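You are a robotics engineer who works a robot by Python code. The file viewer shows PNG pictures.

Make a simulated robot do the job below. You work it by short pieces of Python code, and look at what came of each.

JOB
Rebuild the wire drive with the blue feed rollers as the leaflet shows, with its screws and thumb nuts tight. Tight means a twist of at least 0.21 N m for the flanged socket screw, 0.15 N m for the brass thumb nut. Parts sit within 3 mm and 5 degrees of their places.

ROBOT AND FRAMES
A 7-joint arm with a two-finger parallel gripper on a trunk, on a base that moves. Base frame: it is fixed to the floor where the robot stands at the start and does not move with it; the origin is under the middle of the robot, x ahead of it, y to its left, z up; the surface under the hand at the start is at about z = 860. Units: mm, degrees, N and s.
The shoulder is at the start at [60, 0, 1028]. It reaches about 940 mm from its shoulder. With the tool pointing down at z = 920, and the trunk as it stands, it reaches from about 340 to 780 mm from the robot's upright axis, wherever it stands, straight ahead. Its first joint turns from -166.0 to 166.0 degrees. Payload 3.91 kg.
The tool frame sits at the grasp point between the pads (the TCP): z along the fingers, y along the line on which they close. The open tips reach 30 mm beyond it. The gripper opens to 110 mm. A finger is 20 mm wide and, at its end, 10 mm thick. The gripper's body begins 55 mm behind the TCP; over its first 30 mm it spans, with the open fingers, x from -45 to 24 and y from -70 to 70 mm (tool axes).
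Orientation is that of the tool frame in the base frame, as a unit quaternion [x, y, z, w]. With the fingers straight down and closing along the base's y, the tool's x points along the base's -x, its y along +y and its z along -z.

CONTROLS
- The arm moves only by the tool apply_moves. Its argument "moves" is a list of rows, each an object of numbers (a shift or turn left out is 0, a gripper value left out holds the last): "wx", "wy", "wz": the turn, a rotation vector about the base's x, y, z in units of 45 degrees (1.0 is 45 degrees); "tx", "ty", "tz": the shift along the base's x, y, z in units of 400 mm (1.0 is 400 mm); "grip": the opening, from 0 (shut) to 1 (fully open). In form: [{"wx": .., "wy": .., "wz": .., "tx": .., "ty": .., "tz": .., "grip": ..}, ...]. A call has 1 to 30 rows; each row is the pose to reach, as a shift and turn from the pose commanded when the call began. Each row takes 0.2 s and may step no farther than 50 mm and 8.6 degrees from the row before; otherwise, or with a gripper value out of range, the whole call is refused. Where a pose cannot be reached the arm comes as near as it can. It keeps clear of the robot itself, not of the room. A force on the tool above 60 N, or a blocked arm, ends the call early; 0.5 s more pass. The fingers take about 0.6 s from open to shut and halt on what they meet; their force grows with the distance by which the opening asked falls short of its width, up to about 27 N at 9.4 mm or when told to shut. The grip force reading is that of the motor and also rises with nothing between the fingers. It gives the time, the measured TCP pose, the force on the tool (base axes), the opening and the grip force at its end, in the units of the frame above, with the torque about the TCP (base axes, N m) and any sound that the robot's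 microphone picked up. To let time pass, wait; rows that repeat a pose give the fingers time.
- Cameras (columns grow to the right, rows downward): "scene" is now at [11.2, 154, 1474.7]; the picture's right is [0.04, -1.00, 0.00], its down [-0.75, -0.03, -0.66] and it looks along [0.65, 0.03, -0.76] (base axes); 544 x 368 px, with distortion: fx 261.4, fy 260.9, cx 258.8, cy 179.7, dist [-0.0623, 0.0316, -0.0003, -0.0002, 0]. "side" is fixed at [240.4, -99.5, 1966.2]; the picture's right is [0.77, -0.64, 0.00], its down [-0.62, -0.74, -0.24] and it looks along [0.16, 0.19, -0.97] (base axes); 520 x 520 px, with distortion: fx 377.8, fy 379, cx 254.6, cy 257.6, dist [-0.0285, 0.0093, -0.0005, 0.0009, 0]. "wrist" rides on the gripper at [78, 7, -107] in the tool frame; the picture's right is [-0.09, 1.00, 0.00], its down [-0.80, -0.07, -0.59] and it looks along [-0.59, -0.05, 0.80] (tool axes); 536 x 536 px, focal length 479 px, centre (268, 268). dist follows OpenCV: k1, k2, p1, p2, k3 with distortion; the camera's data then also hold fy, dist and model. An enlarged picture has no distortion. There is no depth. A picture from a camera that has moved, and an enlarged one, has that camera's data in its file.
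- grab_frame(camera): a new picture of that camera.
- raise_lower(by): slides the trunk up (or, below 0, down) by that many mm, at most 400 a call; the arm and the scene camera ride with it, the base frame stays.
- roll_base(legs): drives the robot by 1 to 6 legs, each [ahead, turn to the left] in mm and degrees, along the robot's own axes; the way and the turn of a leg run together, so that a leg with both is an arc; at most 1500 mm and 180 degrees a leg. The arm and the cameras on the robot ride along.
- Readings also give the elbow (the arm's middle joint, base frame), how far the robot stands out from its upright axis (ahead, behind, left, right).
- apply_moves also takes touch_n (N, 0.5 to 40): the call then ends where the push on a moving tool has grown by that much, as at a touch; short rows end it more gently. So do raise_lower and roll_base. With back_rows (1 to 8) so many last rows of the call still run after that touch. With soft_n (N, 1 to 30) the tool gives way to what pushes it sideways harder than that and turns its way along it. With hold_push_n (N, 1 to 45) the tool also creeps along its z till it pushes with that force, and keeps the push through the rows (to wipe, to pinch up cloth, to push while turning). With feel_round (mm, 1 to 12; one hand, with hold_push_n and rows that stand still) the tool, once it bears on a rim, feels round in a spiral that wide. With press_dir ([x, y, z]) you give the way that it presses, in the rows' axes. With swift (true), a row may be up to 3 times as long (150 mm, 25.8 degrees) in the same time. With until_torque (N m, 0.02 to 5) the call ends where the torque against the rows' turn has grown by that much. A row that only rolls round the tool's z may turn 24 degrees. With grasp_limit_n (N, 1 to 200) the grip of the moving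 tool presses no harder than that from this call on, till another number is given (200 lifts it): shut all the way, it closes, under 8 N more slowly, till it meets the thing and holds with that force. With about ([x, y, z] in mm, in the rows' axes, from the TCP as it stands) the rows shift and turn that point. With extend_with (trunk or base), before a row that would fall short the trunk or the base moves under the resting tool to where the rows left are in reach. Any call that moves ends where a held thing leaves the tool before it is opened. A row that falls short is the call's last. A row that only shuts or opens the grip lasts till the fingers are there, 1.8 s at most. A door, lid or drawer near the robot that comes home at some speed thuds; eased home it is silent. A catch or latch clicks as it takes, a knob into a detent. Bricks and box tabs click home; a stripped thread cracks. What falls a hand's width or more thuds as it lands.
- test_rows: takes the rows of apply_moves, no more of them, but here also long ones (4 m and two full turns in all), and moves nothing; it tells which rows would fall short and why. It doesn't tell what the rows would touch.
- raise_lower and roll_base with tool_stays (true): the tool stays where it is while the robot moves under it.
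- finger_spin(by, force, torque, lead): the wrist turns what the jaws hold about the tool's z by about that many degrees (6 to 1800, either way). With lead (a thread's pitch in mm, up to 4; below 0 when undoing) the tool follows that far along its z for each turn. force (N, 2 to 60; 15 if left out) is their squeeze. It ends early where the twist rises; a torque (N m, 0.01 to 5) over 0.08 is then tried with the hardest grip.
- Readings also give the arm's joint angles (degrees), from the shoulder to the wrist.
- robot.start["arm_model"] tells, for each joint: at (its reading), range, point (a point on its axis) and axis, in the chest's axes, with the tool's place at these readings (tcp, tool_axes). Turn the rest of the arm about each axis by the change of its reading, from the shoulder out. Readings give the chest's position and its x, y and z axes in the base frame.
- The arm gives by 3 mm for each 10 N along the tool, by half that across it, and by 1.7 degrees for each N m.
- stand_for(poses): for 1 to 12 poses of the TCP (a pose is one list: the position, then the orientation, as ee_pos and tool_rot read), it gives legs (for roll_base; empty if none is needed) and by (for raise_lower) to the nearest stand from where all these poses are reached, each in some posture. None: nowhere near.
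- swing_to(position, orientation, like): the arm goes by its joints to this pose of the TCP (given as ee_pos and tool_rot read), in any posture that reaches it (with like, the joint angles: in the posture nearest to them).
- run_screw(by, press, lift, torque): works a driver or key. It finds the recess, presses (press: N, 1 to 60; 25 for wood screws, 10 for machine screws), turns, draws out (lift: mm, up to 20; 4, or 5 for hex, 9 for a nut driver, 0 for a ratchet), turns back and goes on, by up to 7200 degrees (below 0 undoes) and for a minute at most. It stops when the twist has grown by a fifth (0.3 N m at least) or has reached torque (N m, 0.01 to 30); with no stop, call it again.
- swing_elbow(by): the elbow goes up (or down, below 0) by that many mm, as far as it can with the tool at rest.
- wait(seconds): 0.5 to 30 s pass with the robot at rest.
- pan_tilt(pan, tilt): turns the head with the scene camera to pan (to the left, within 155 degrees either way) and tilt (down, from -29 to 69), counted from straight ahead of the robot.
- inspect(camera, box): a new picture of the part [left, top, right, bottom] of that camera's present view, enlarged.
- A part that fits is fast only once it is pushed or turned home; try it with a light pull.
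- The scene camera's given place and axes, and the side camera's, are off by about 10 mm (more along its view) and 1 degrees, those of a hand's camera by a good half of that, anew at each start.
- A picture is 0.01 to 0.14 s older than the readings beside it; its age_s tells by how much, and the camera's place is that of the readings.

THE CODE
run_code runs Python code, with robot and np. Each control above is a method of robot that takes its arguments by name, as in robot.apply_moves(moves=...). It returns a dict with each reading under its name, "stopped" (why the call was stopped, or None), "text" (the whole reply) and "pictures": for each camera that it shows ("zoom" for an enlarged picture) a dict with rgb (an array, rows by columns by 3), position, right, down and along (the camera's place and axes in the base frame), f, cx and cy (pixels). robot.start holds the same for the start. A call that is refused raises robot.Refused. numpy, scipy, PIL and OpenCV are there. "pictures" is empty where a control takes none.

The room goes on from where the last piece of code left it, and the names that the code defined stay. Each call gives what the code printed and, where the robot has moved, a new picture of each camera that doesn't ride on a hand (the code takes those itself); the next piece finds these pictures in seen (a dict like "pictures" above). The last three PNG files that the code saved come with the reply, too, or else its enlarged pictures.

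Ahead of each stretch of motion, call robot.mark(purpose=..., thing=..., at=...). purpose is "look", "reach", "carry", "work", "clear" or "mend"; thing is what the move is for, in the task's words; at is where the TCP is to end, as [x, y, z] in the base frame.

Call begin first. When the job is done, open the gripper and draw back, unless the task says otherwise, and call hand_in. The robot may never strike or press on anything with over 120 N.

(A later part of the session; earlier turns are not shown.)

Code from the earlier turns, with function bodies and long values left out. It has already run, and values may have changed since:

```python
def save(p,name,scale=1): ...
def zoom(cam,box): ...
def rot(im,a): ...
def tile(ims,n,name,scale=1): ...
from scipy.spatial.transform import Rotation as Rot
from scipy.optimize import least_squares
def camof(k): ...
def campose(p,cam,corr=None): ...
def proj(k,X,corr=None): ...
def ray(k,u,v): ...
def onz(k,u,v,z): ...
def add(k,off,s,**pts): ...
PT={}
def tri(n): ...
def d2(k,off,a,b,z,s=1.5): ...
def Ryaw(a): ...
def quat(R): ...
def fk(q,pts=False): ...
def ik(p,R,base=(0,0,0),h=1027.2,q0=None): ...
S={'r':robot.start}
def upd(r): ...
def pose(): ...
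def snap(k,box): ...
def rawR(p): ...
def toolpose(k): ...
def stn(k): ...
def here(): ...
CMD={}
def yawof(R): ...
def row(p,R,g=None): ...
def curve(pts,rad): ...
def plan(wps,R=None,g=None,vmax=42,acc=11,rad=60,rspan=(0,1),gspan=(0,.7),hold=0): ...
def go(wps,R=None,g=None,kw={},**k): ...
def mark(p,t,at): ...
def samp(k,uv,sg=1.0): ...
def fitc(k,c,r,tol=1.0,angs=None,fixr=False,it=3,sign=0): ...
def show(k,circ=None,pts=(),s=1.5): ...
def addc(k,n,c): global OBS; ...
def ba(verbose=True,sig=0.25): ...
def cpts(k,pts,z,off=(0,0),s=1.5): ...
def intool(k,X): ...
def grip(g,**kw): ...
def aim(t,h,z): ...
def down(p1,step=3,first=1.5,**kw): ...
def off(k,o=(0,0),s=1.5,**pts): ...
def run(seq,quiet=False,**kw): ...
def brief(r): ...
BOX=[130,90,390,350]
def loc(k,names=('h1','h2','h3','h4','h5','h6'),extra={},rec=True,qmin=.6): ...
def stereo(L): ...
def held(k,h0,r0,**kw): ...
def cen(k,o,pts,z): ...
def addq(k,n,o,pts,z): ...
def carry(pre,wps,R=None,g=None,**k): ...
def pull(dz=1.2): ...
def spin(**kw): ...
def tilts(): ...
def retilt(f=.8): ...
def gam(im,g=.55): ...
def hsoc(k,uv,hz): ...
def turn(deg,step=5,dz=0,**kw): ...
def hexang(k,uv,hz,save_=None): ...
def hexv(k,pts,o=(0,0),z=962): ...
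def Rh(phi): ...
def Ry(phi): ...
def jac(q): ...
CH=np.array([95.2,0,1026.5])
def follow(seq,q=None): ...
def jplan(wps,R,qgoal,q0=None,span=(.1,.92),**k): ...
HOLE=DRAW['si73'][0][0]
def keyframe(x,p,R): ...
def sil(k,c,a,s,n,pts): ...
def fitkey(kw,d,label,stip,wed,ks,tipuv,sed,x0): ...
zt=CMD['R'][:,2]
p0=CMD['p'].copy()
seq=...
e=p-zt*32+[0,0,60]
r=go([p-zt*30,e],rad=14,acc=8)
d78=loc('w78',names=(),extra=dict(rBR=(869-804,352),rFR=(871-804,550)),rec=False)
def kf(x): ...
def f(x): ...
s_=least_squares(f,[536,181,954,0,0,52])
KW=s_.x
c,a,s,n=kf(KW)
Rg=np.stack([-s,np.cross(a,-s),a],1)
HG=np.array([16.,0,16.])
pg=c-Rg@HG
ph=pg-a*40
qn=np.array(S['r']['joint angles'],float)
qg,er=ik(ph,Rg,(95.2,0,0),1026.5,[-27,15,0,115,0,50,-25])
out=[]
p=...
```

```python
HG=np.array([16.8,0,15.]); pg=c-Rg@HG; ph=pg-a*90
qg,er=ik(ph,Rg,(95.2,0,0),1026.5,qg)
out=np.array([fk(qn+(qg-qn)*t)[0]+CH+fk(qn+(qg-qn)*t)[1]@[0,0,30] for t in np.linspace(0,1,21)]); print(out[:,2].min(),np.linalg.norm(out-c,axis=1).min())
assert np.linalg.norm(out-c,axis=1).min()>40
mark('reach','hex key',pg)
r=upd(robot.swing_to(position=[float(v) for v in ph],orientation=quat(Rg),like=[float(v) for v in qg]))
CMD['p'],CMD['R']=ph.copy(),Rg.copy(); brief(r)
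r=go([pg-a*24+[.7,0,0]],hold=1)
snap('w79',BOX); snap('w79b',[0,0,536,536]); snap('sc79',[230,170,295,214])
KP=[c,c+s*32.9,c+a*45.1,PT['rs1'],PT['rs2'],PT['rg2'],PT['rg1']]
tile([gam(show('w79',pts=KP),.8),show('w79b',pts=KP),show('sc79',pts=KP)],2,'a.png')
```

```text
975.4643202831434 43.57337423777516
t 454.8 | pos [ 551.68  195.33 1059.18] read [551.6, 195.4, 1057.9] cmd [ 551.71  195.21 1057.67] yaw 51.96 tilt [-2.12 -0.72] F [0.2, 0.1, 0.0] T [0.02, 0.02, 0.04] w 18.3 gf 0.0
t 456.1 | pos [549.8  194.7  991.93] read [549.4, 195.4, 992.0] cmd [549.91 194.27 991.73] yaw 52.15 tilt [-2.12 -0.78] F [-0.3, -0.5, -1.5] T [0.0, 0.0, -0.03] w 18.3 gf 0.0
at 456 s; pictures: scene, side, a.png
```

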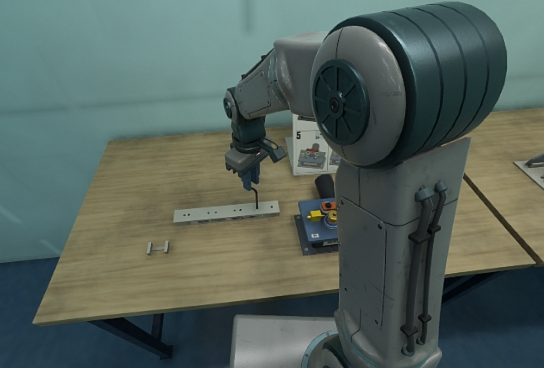

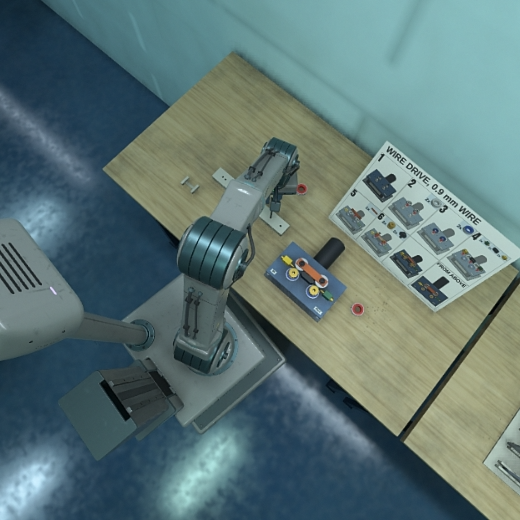

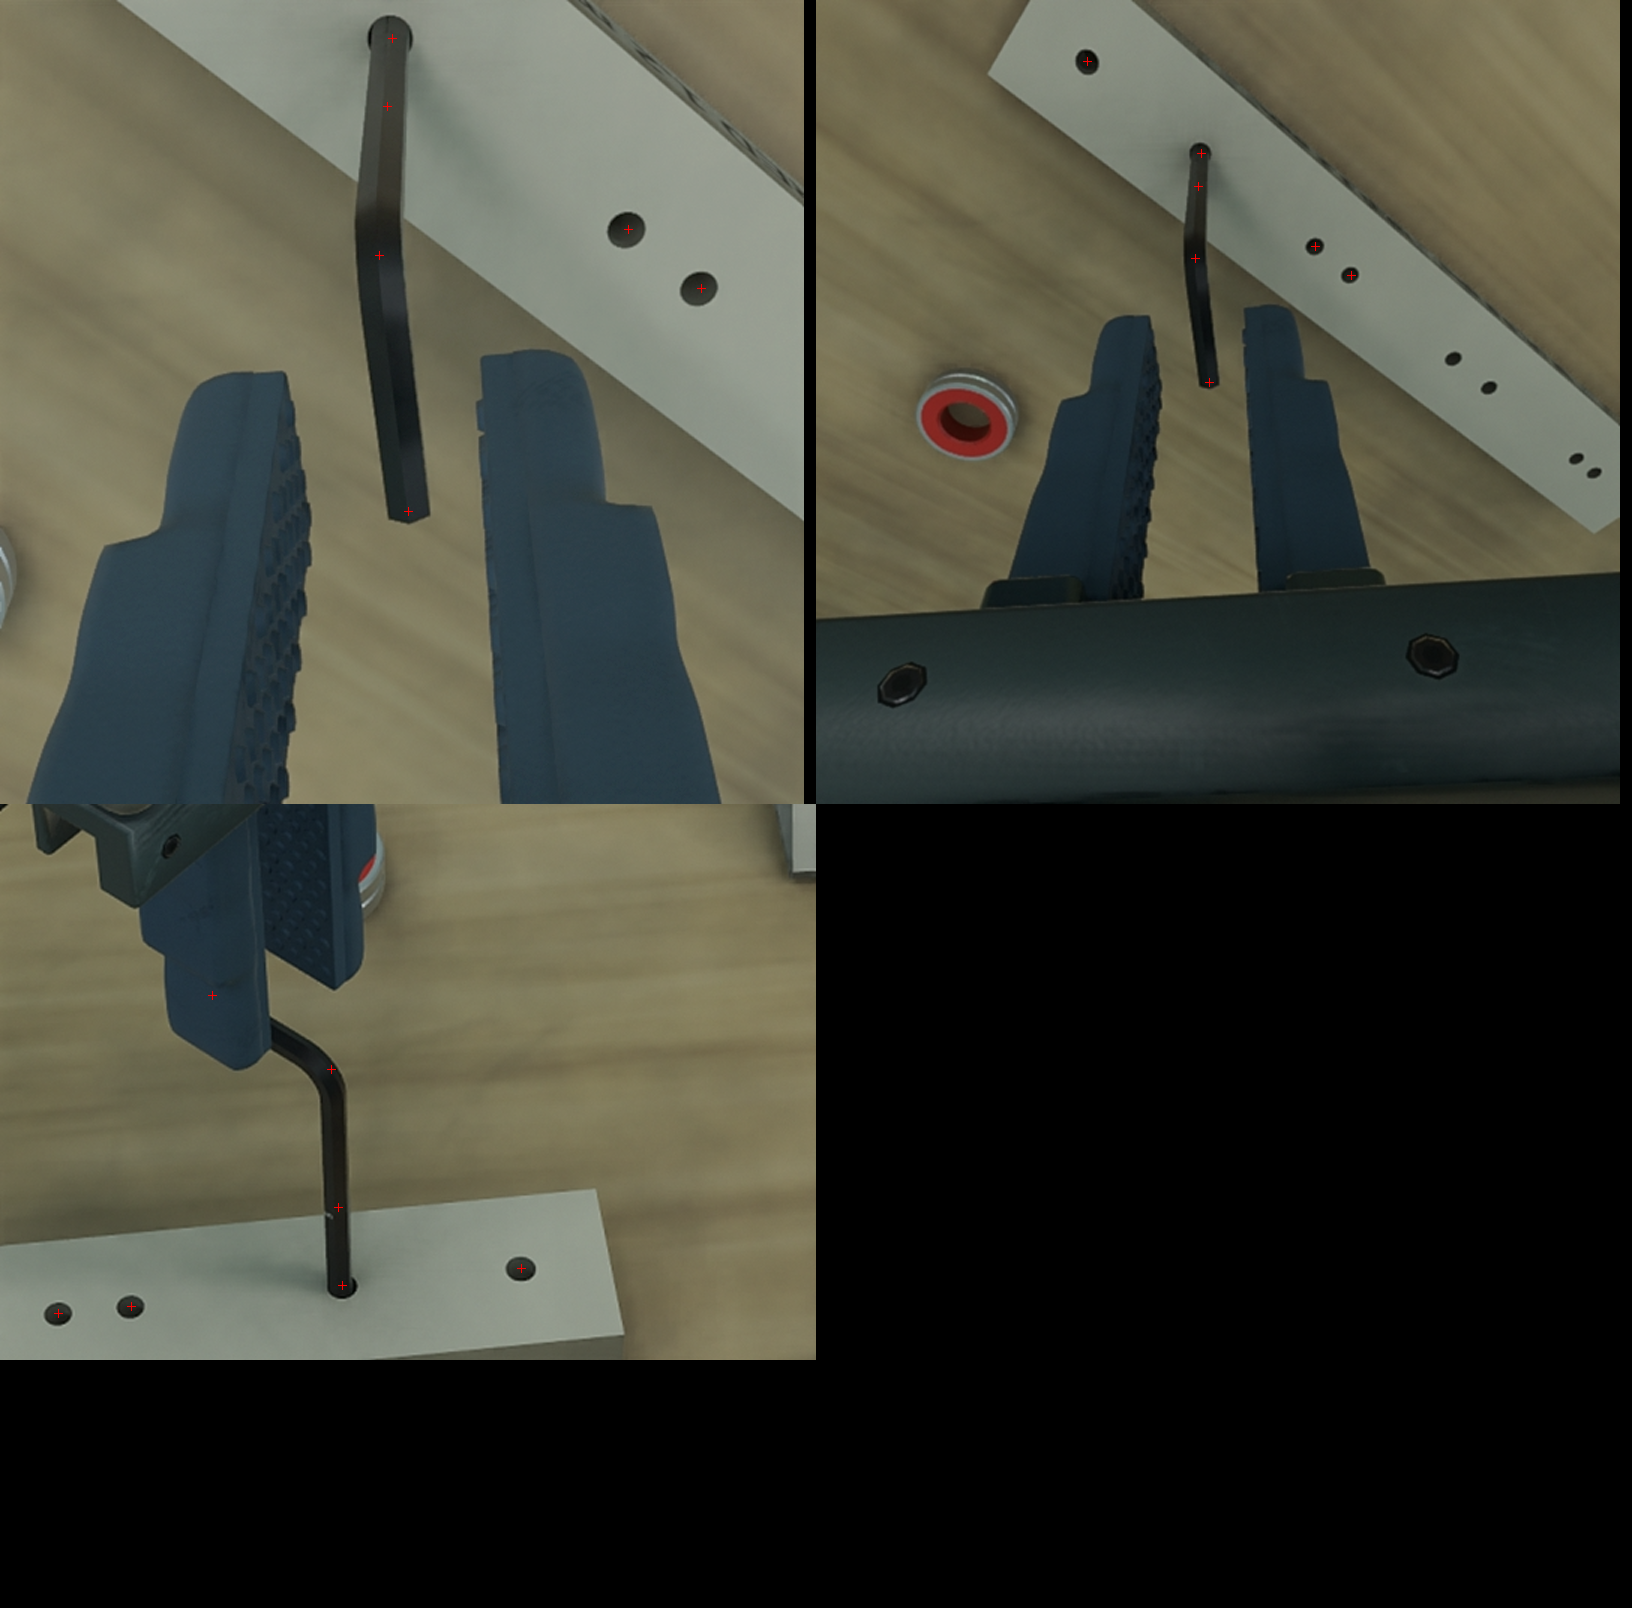

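```python
print(intool('w79',c))
r=go([CMD['p']+a*23.5],acc=7,hold=1)
r=grip(0); assert 2.5<r['width']<6
KB=[170,70,340,240]
snap('w80',KB)
tipH=np.array([16.8,0,107.]); R=Ryaw(6.5); top=PT['pBL']+[0,0,7.8]; e=top+[.6,.3,7]-R@tipH; p=CMD['p']
mark('carry','hex key',e-[0,0,10])
r=carry([3,8,15],[[p[0],p[1],1120],[e[0],e[1],1120],e],R,rad=40,rspan=(.12,.85),hold=1); tilts()
snap('w81',KB); snap('w81b',[0,0,536,536]); snap('w81z',[210,80,305,175]); snap('sc81',[305,165,375,225]); snap('sc81z',[318,195,346,214])
p,R=toolpose('w81'); KP=[p+R@tipH,top]
tile([gam(show('w81z',pts=KP)),show('w81b',pts=[PT[n] for n in ('cBL','cBR','rFR','rs2','rs1')]),show('sc81',pts=KP),gam(show('sc81z',pts=KP))],2,'a.png')
tile([gam(show('w80')),gam(show('w81'))],2,'b.png')
```

```text
[17.54  0.19 39.21]
t 457.3 | pos [548.11 194.78 968.62] read [548.8, 192.9, 968.4] cmd [549.02 193.93 968.24] yaw 52.25 tilt [-2.01 -0.79] F [0.3, 0.2, 0.3] T [-0.01, 0.01, -0.03] w 18.3 gf 0.0
t 457.8 | pos [548.19 194.91 968.68] read [548.8, 193.0, 968.4] cmd [549.02 193.93 968.24] yaw 52.25 tilt [-2.02 -0.83] F [0.1, -0.5, 0.0] T [0.01, 0.0, 0.01] w 3.9 gf 26.8
   >> mean force: [0.11, -0.04, 0.08]
t 461.3 | pos [ 509.42    3.57 1077.46] read [511.2, 3.0, 1076.4] cmd [ 511.04    4.74 1076.58] yaw 6.36 tilt [-0.03 -0.23] F [0.0, -0.4, -0.4] T [0.01, -0.03, -0.01] w 3.9 gf 26.7
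tilts [[-0.03, -0.23], [0.13, -0.22], [-0.13, -0.21]]
at 461 s; pictures: scene, side, a.png, b.png
```

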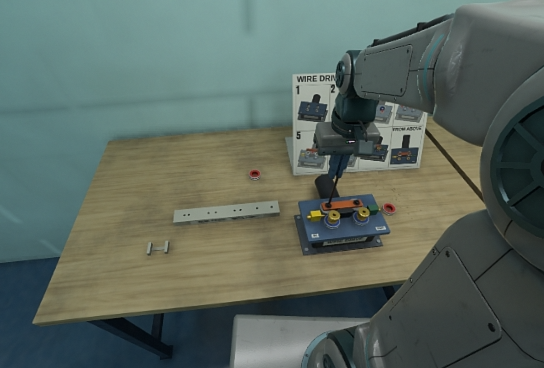

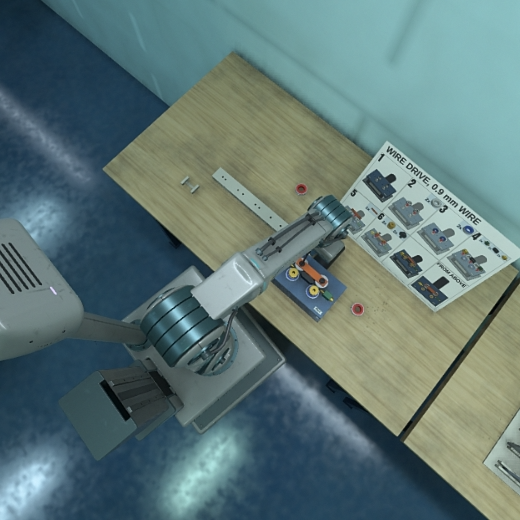

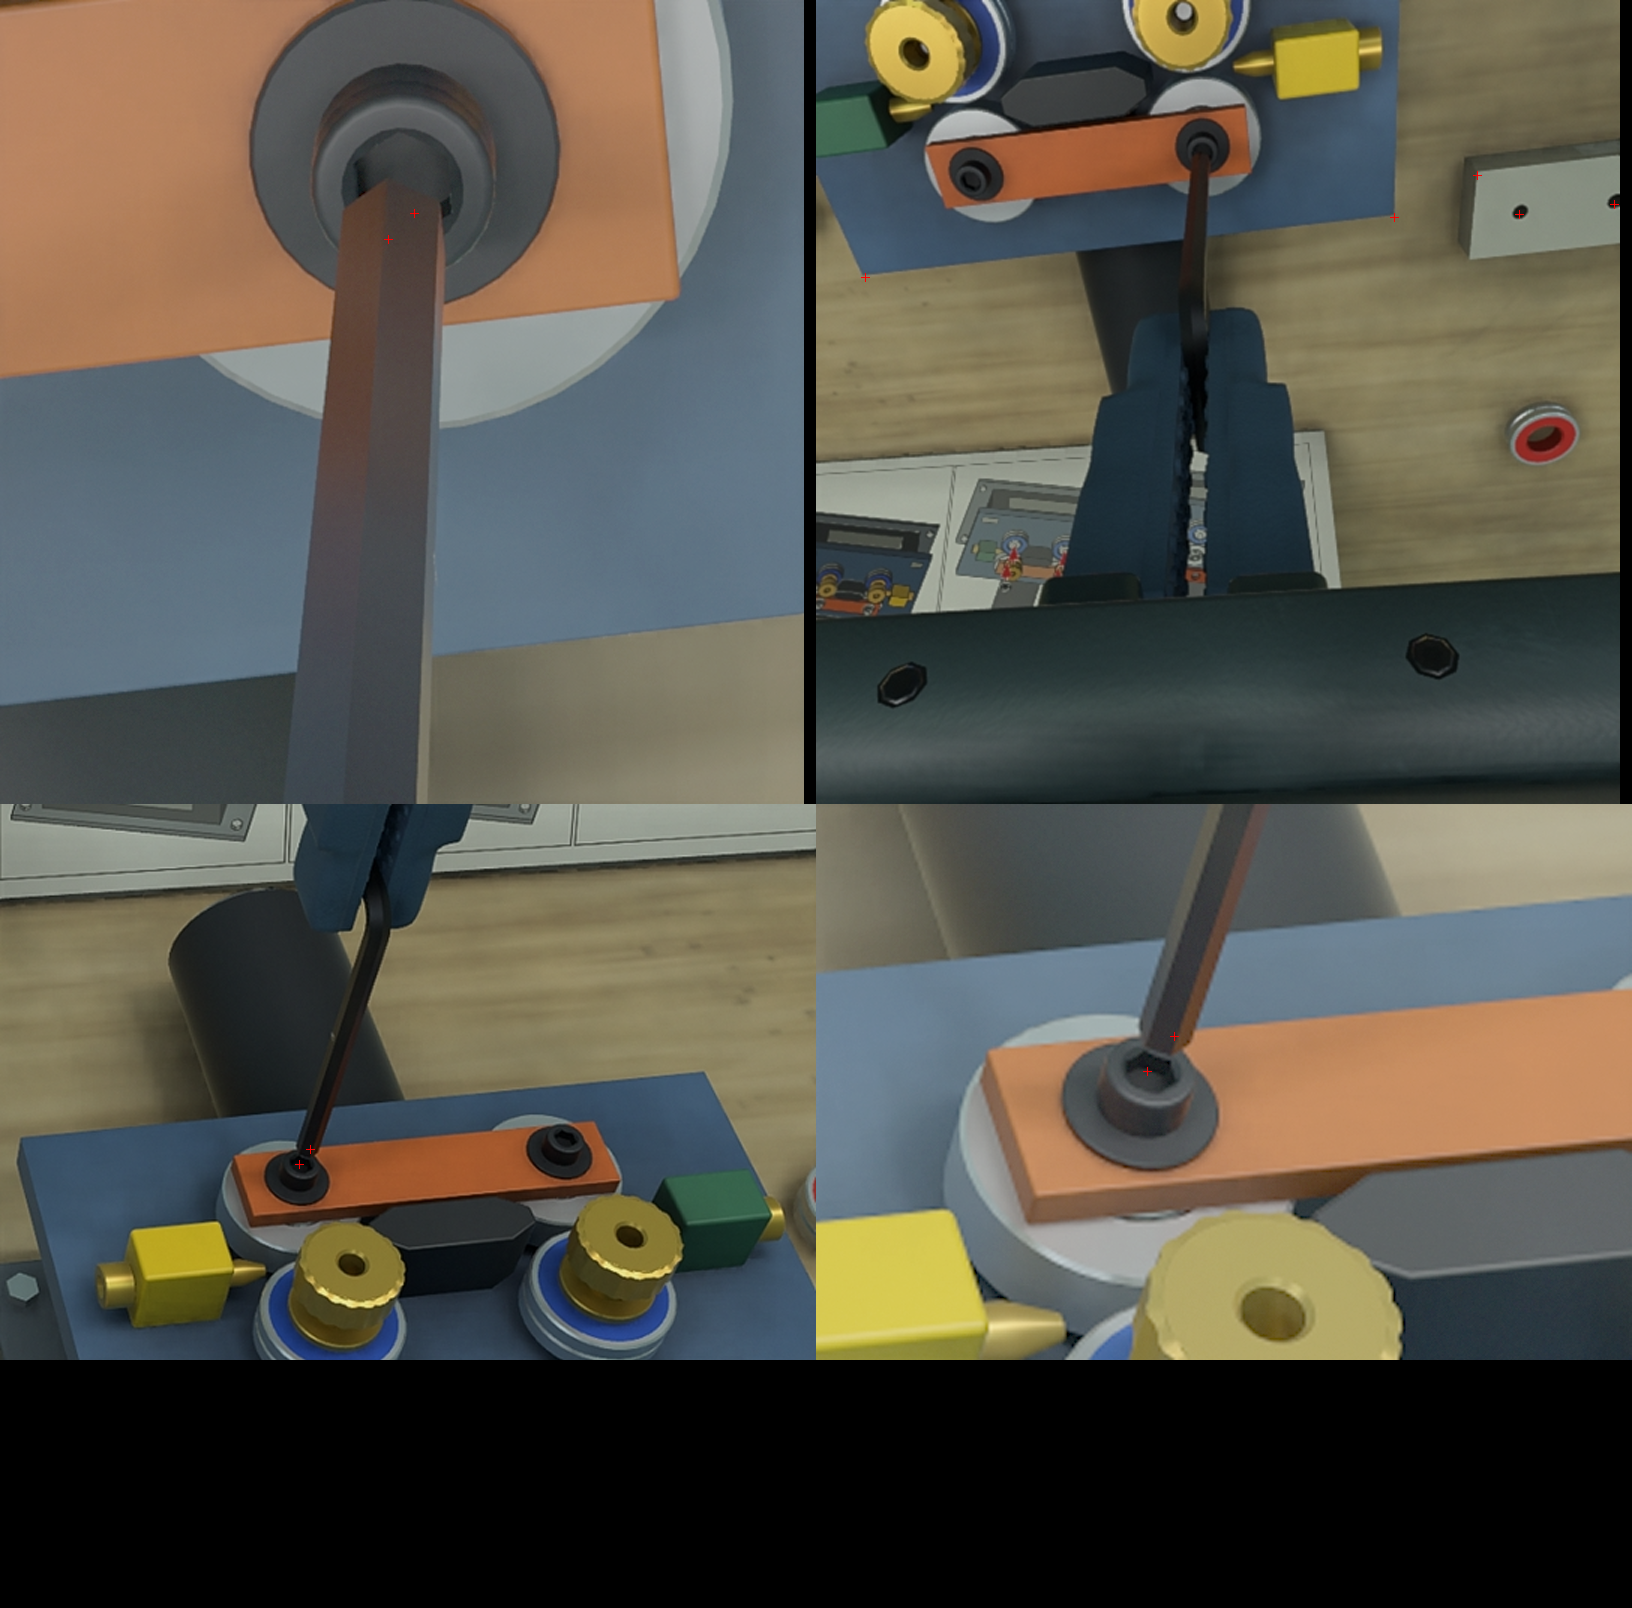

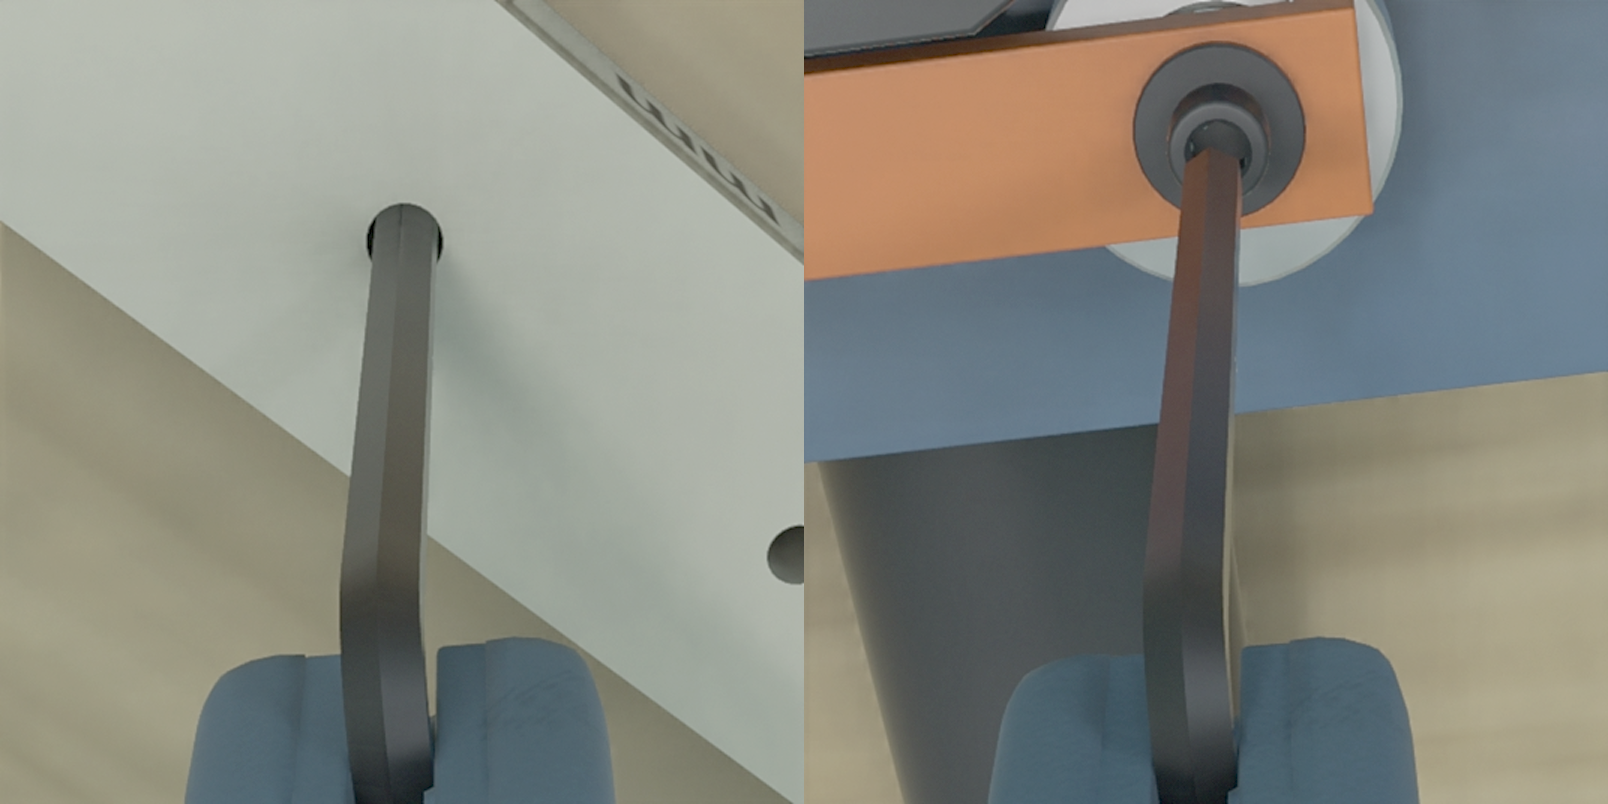

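```python
snap('w82z',[210,80,305,175]); snap('sc82z',[318,195,346,214]); snap('w82b',None) if False else None
```

```text
at 461 s; pictures: 553_zoom.png, 554_zoom.png
```

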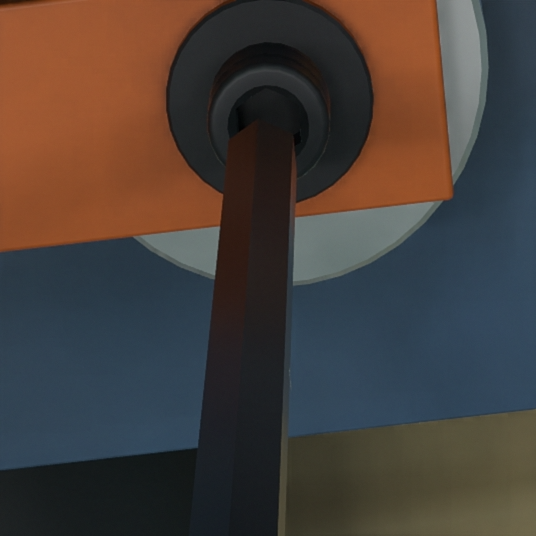

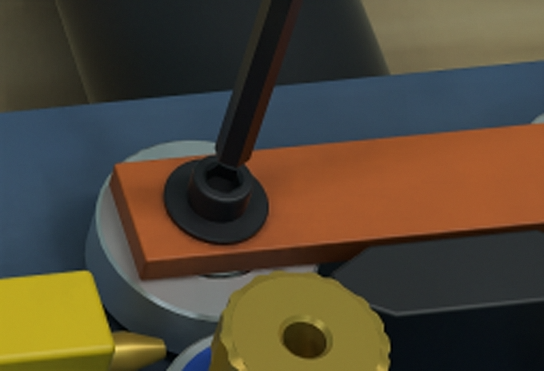

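```python
snap('w82y',[240,83,276,119]); snap('sc82y',[324,199,336,209])
tile([gam(show('w82y'),.5),gam(show('sc82y'),.5)],2,'a.png')
def rel(obs,S0):
    L=[]
    for k,s,t in obs:
        o,v=ray(k,s[0]/1.5,s[1]/1.5); X=o+v*((S0-o)@v); L.append((k,(t[0]/1.5,t[1]/1.5),S0-X))
    X,e=stereo(L); return X-S0,e
SL=np.array([493.85,2.55,962.5]); SR=np.array([504.3,-68.8,962.5])
print(rel([('w81z',(403,190),(393,232)),('sc81z',(333,267),(351,232))],SL))
```

```text
(array([ 0.1 , -0.57,  6.47]), np.float64(0.19353501985030142))
at 461 s; pictures: a.png
```

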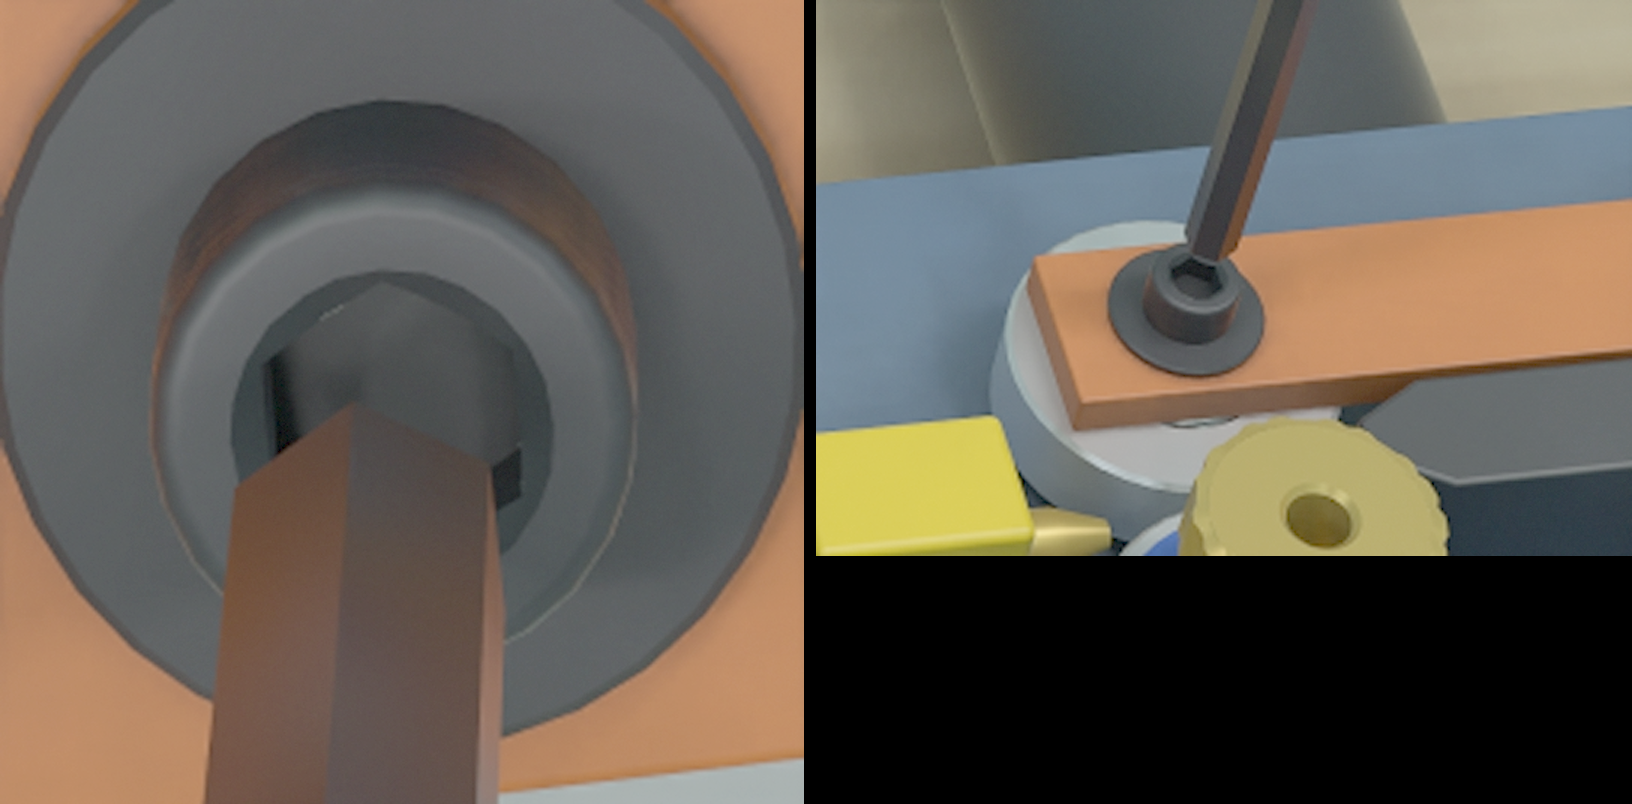

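```python
d,e=rel([('w82y',(393,428),(368,553)),('sc82y',(378,277),(395,241))],SL); print(d,e)
k='w82y'; o,v=ray(k,393/1.5,428/1.5); X=o+v*((SL-o)@v); off=SL-X; print(off)
p,R=toolpose(k); print(p,R.T@(SL+d-off-p))
hexv(k,[(236,490),(355,401),(487,464)],z=969); hexv(k,[(263,361),(383,280),(513,345),(523,497)],z=962)
print(S['r']['joint angles'])
```

```text
[ 0.47 -0.56  6.17] 0.21053444435865482
[1.32 0.66 0.39]
[ 509.42    3.57 1077.46] [ 16.46   0.03 109.19]
w82y [7.66 6.18] [2.95 2.87]
w82y [4.79 5.29 5.02] [2.94 2.92 3.06]
[-13.6, -1.5, -12.5, 118.9, -0.6, 62.7, -4.9]
at 461 s; pictures: none, as the robot has not moved
```

```python
KT=np.array([17.0,0.1,108.5])
def ktip(): return CMD['p']+CMD['R']@KT
def kp(tip,R): return (np.asarray(tip,float)-R@KT,R,None)
t0=ktip(); R1=Ryaw(5.6); print(t0)
t1=t0+[-0.4,0.55,-5.0]
mark('work','hex key into the left flanged socket screw',kp(t1+[0,0,-4],R1)[0])
r=run([kp(t1+[0,0,2.5],R1),kp(t1,R1)],touch_n=2.5)
snap('w83y',[240,83,276,119]); snap('sc83y',[324,199,336,209])
tile([gam(show('w83y'),.5),gam(show('sc83y'),.5)],2,'a.png')
```

```text
[494.14   2.91 968.08]
t 462.0 | pos [ 509.95    5.51 1072.94] read [510.4, 5.0, 1071.2] cmd [ 510.67    5.02 1071.58] yaw 5.91 tilt [ 0.03 -0.2 ] F [0.6, 0.8, 0.7] T [-0.02, 0.01, 0.02] w 3.9 gf 26.7
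at 462 s; pictures: scene, side, a.png
```

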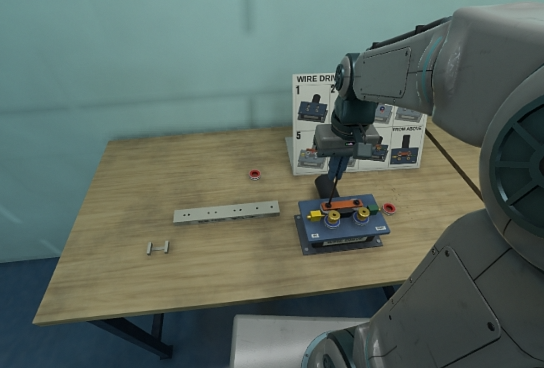

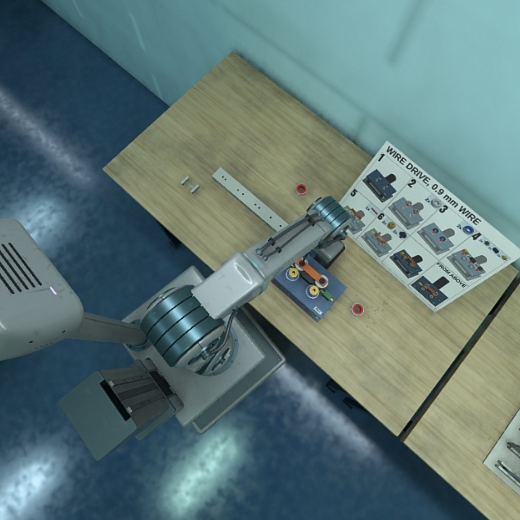

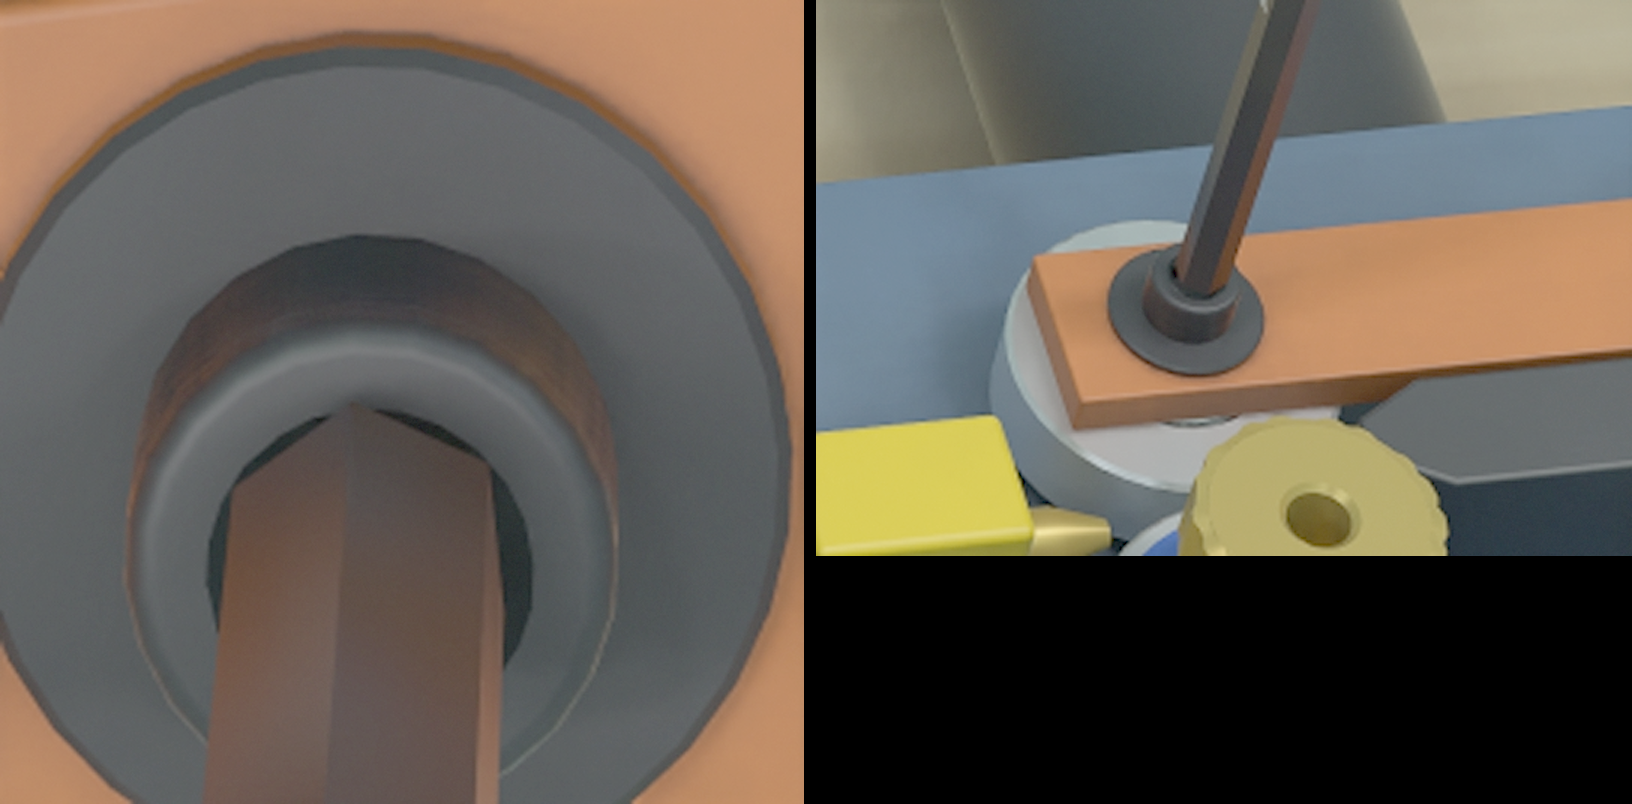

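```python
d,e=rel([('w83y',(370,567),(366,553)),('sc83y',(378,277),(386,274))],SL); print(d,e)
for z in (0.5,1,1.5):
    for k,s,t in [('w83y',(370,567),(366,553)),('sc83y',(378,277),(386,274))]:
        print(z,k,onz(k,t[0]/1.5,t[1]/1.5,962.5+z)-onz(k,s[0]/1.5,s[1]/1.5,962.5))
```

```text
[-1.06 -0.18  2.15] 0.1594134558728303
0.5 w83y [-0.44 -0.07  0.5 ]
0.5 sc83y [ 0.06 -0.78  0.5 ]
1 w83y [-0.6  -0.06  1.  ]
1 sc83y [-0.31 -0.64  1.  ]
1.5 w83y [-0.75 -0.06  1.5 ]
1.5 sc83y [-0.68 -0.49  1.5 ]
at 462 s; pictures: none, as the robot has not moved
```

```python
t0=ktip(); t1=t0+[0.55,0.1,0]
r=run([kp(t1+[0,0,-z],R1) for z in (0.3,1.0,1.8,2.6,3.4,4.2,5.0,5.8,6.6)],touch_n=3)
print(ktip())
snap('w84y',[228,78,290,140]); snap('sc84y',[324,199,336,209])
tile([gam(show('w84y'),.5),gam(show('sc84y'),.5)],2,'a.png')
```

```text
t 464.4 | pos [ 510.09    4.99 1067.95] read [511.3, 5.5, 1066.1] cmd [ 511.22    5.12 1067.03] yaw 5.84 tilt [-0.1  -0.21] F [-1.0, -0.2, -0.5] T [0.01, 0.04, 0.0] w 3.9 gf 27.4
   >> stopped in row 9: the force on the tool changed by as much as was asked; the commanded pose now lies on the row's line, as far along as the tool got
[494.29   3.56 958.53]
at 464 s; pictures: scene, side, a.png
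```

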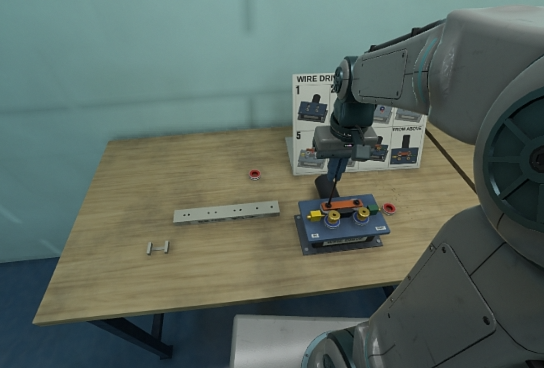

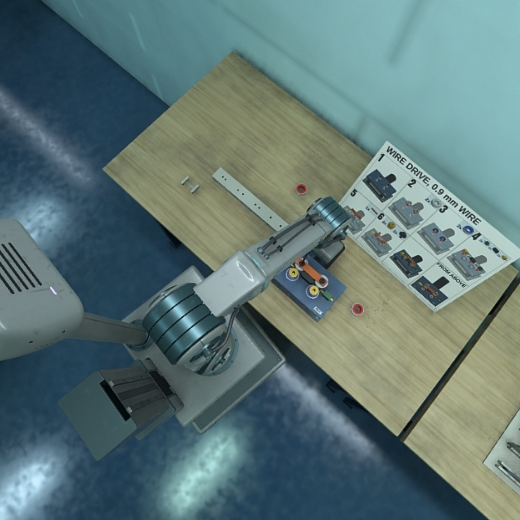

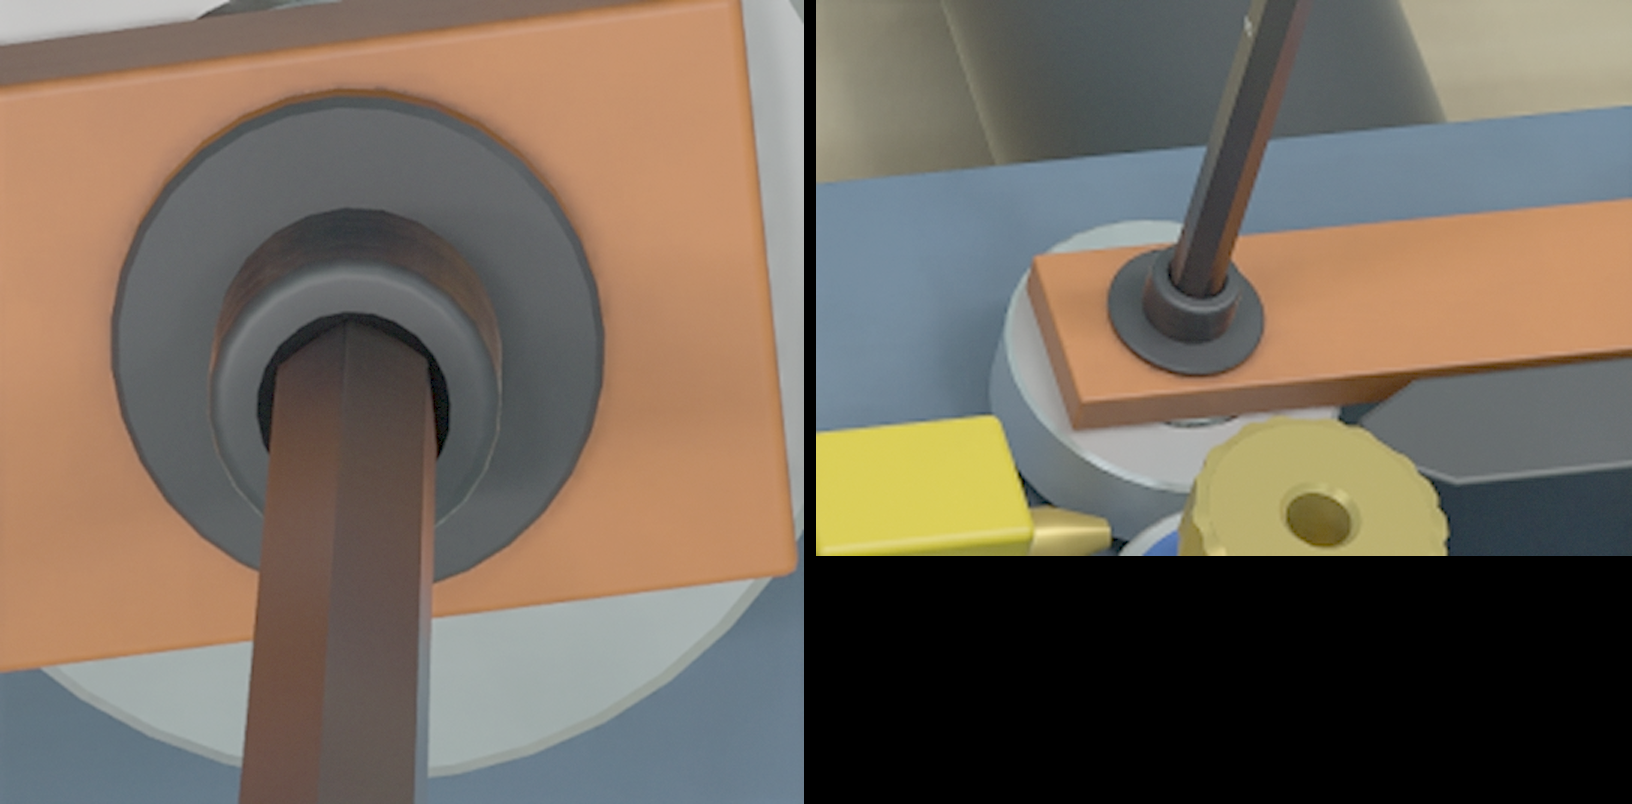

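```python
def kturn(deg,step=.8,hold=0,**kw):
    n=int(np.ceil(abs(deg)/step)); Ra=CMD['R']; t=ktip()
    seq=[kp(t,Rot.from_euler('z',deg*(i+1)/n,degrees=True).as_matrix()@Ra) for i in range(n)]
    seq+=[seq[-1]]*hold
    r=upd(robot.apply_moves(moves=[row(*s) for s in seq],**kw))
    CMD['p'],CMD['R']=seq[-1][:2]
    if r['stopped']:
        y=(yawof(here()[1])+yawof(pose()[1]))/2
        CMD['p'],CMD['R']=kp(t,Ryaw(y))[:2]
    brief(r); return r
TL=ktip()
mark('work','tighten the left flanged socket screw with the hex key',CMD['p'])
r=kturn(-24,.8,until_torque=0.30)
snap('w85y',[228,78,290,140]); snap('sc85y',[324,199,336,209]); snap('w85b',[0,0,536,536])
tile([gam(show('w85y'),.5),gam(show('sc85y'),.5),gam(show('w85b'),.6),gam(show('w81b'),.6)],2,'a.png',.8)
```

```text
t 468.6 | pos [ 510.4     2.59 1068.41] read [511.2, 1.1, 1066.0] cmd [ 511.18    1.66 1067.03] yaw -6.10 tilt [0.09 0.03] F [-0.3, -1.1, 0.1] T [0.0, 0.05, 0.3] w 3.8 gf 26.8
   >> stopped in row 16: the torque grew by the amount asked; the commanded pose is now the measured one
at 469 s; pictures: scene, side, a.png
```

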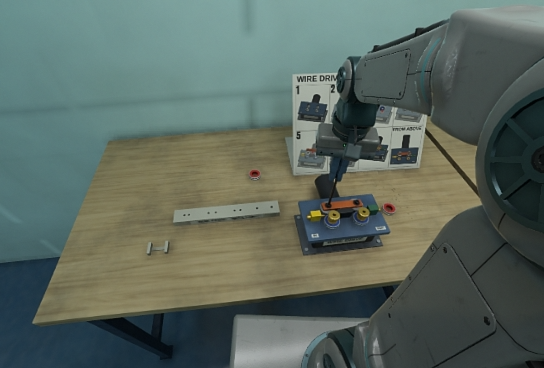

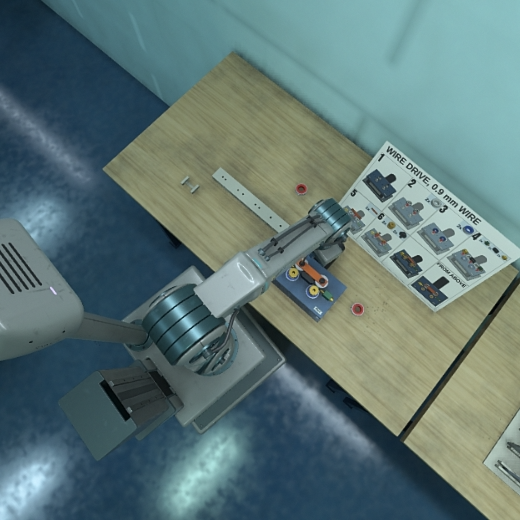

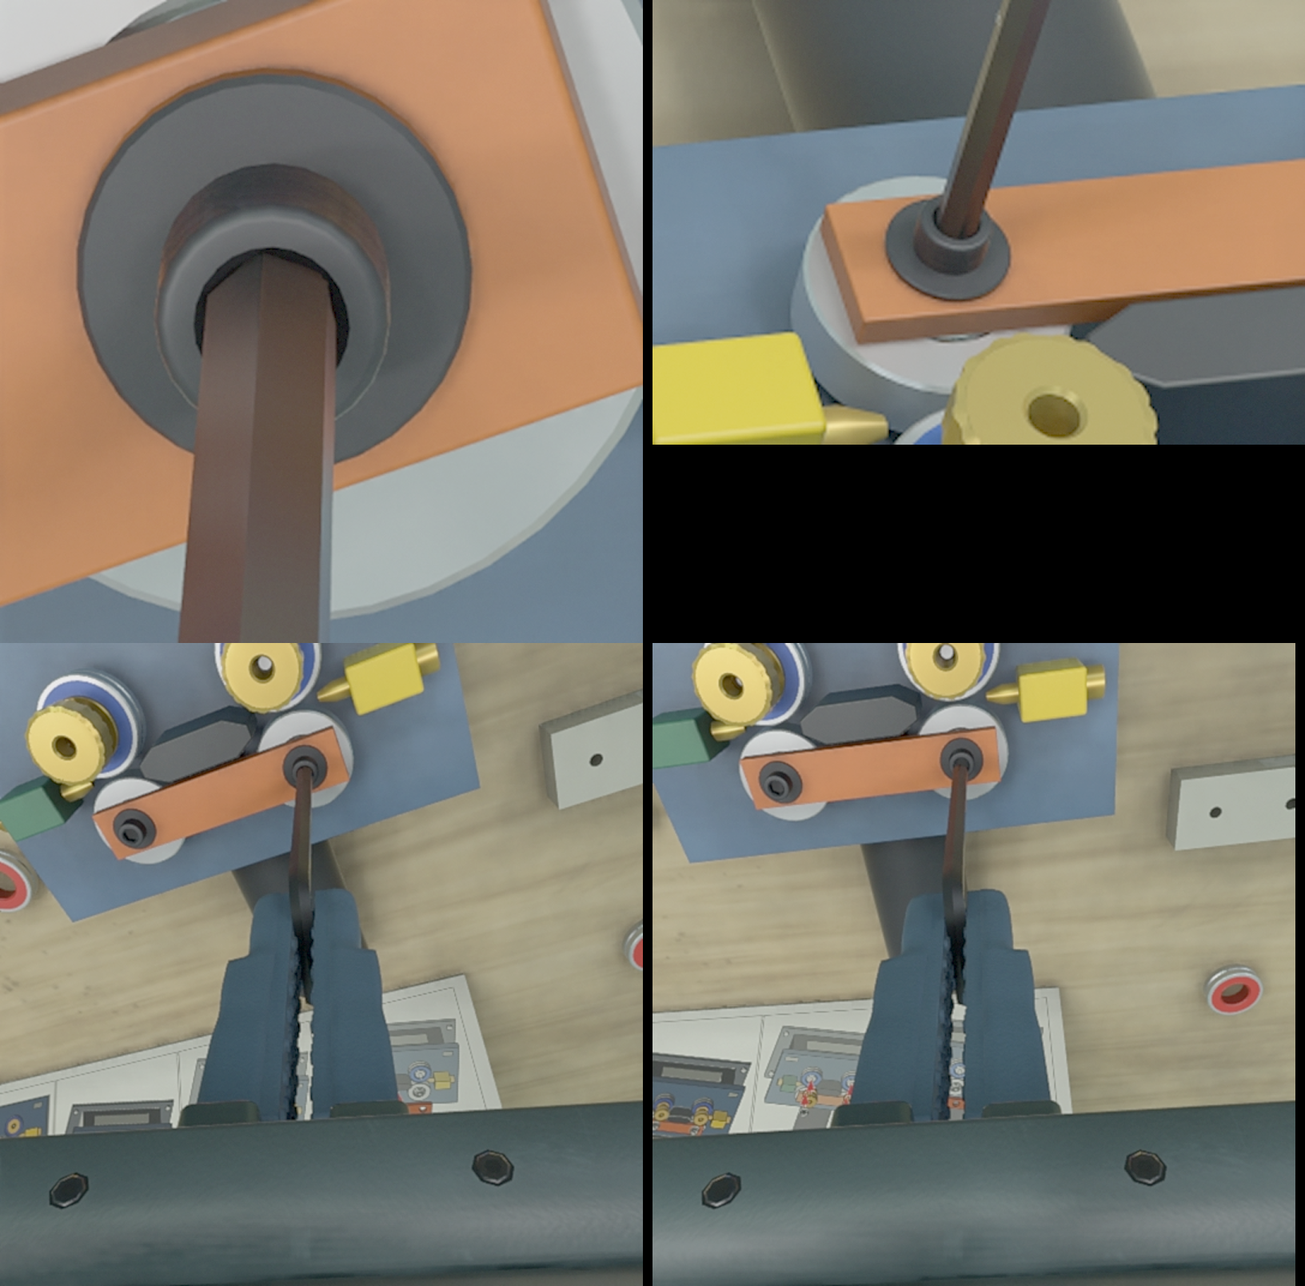

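```python
snap('w85r',[85,132,137,184])
tile([gam(show('w85r'),.45),gam(show('w85y'),.4)],2,'a.png')
```

```text
at 469 s; pictures: a.png
```

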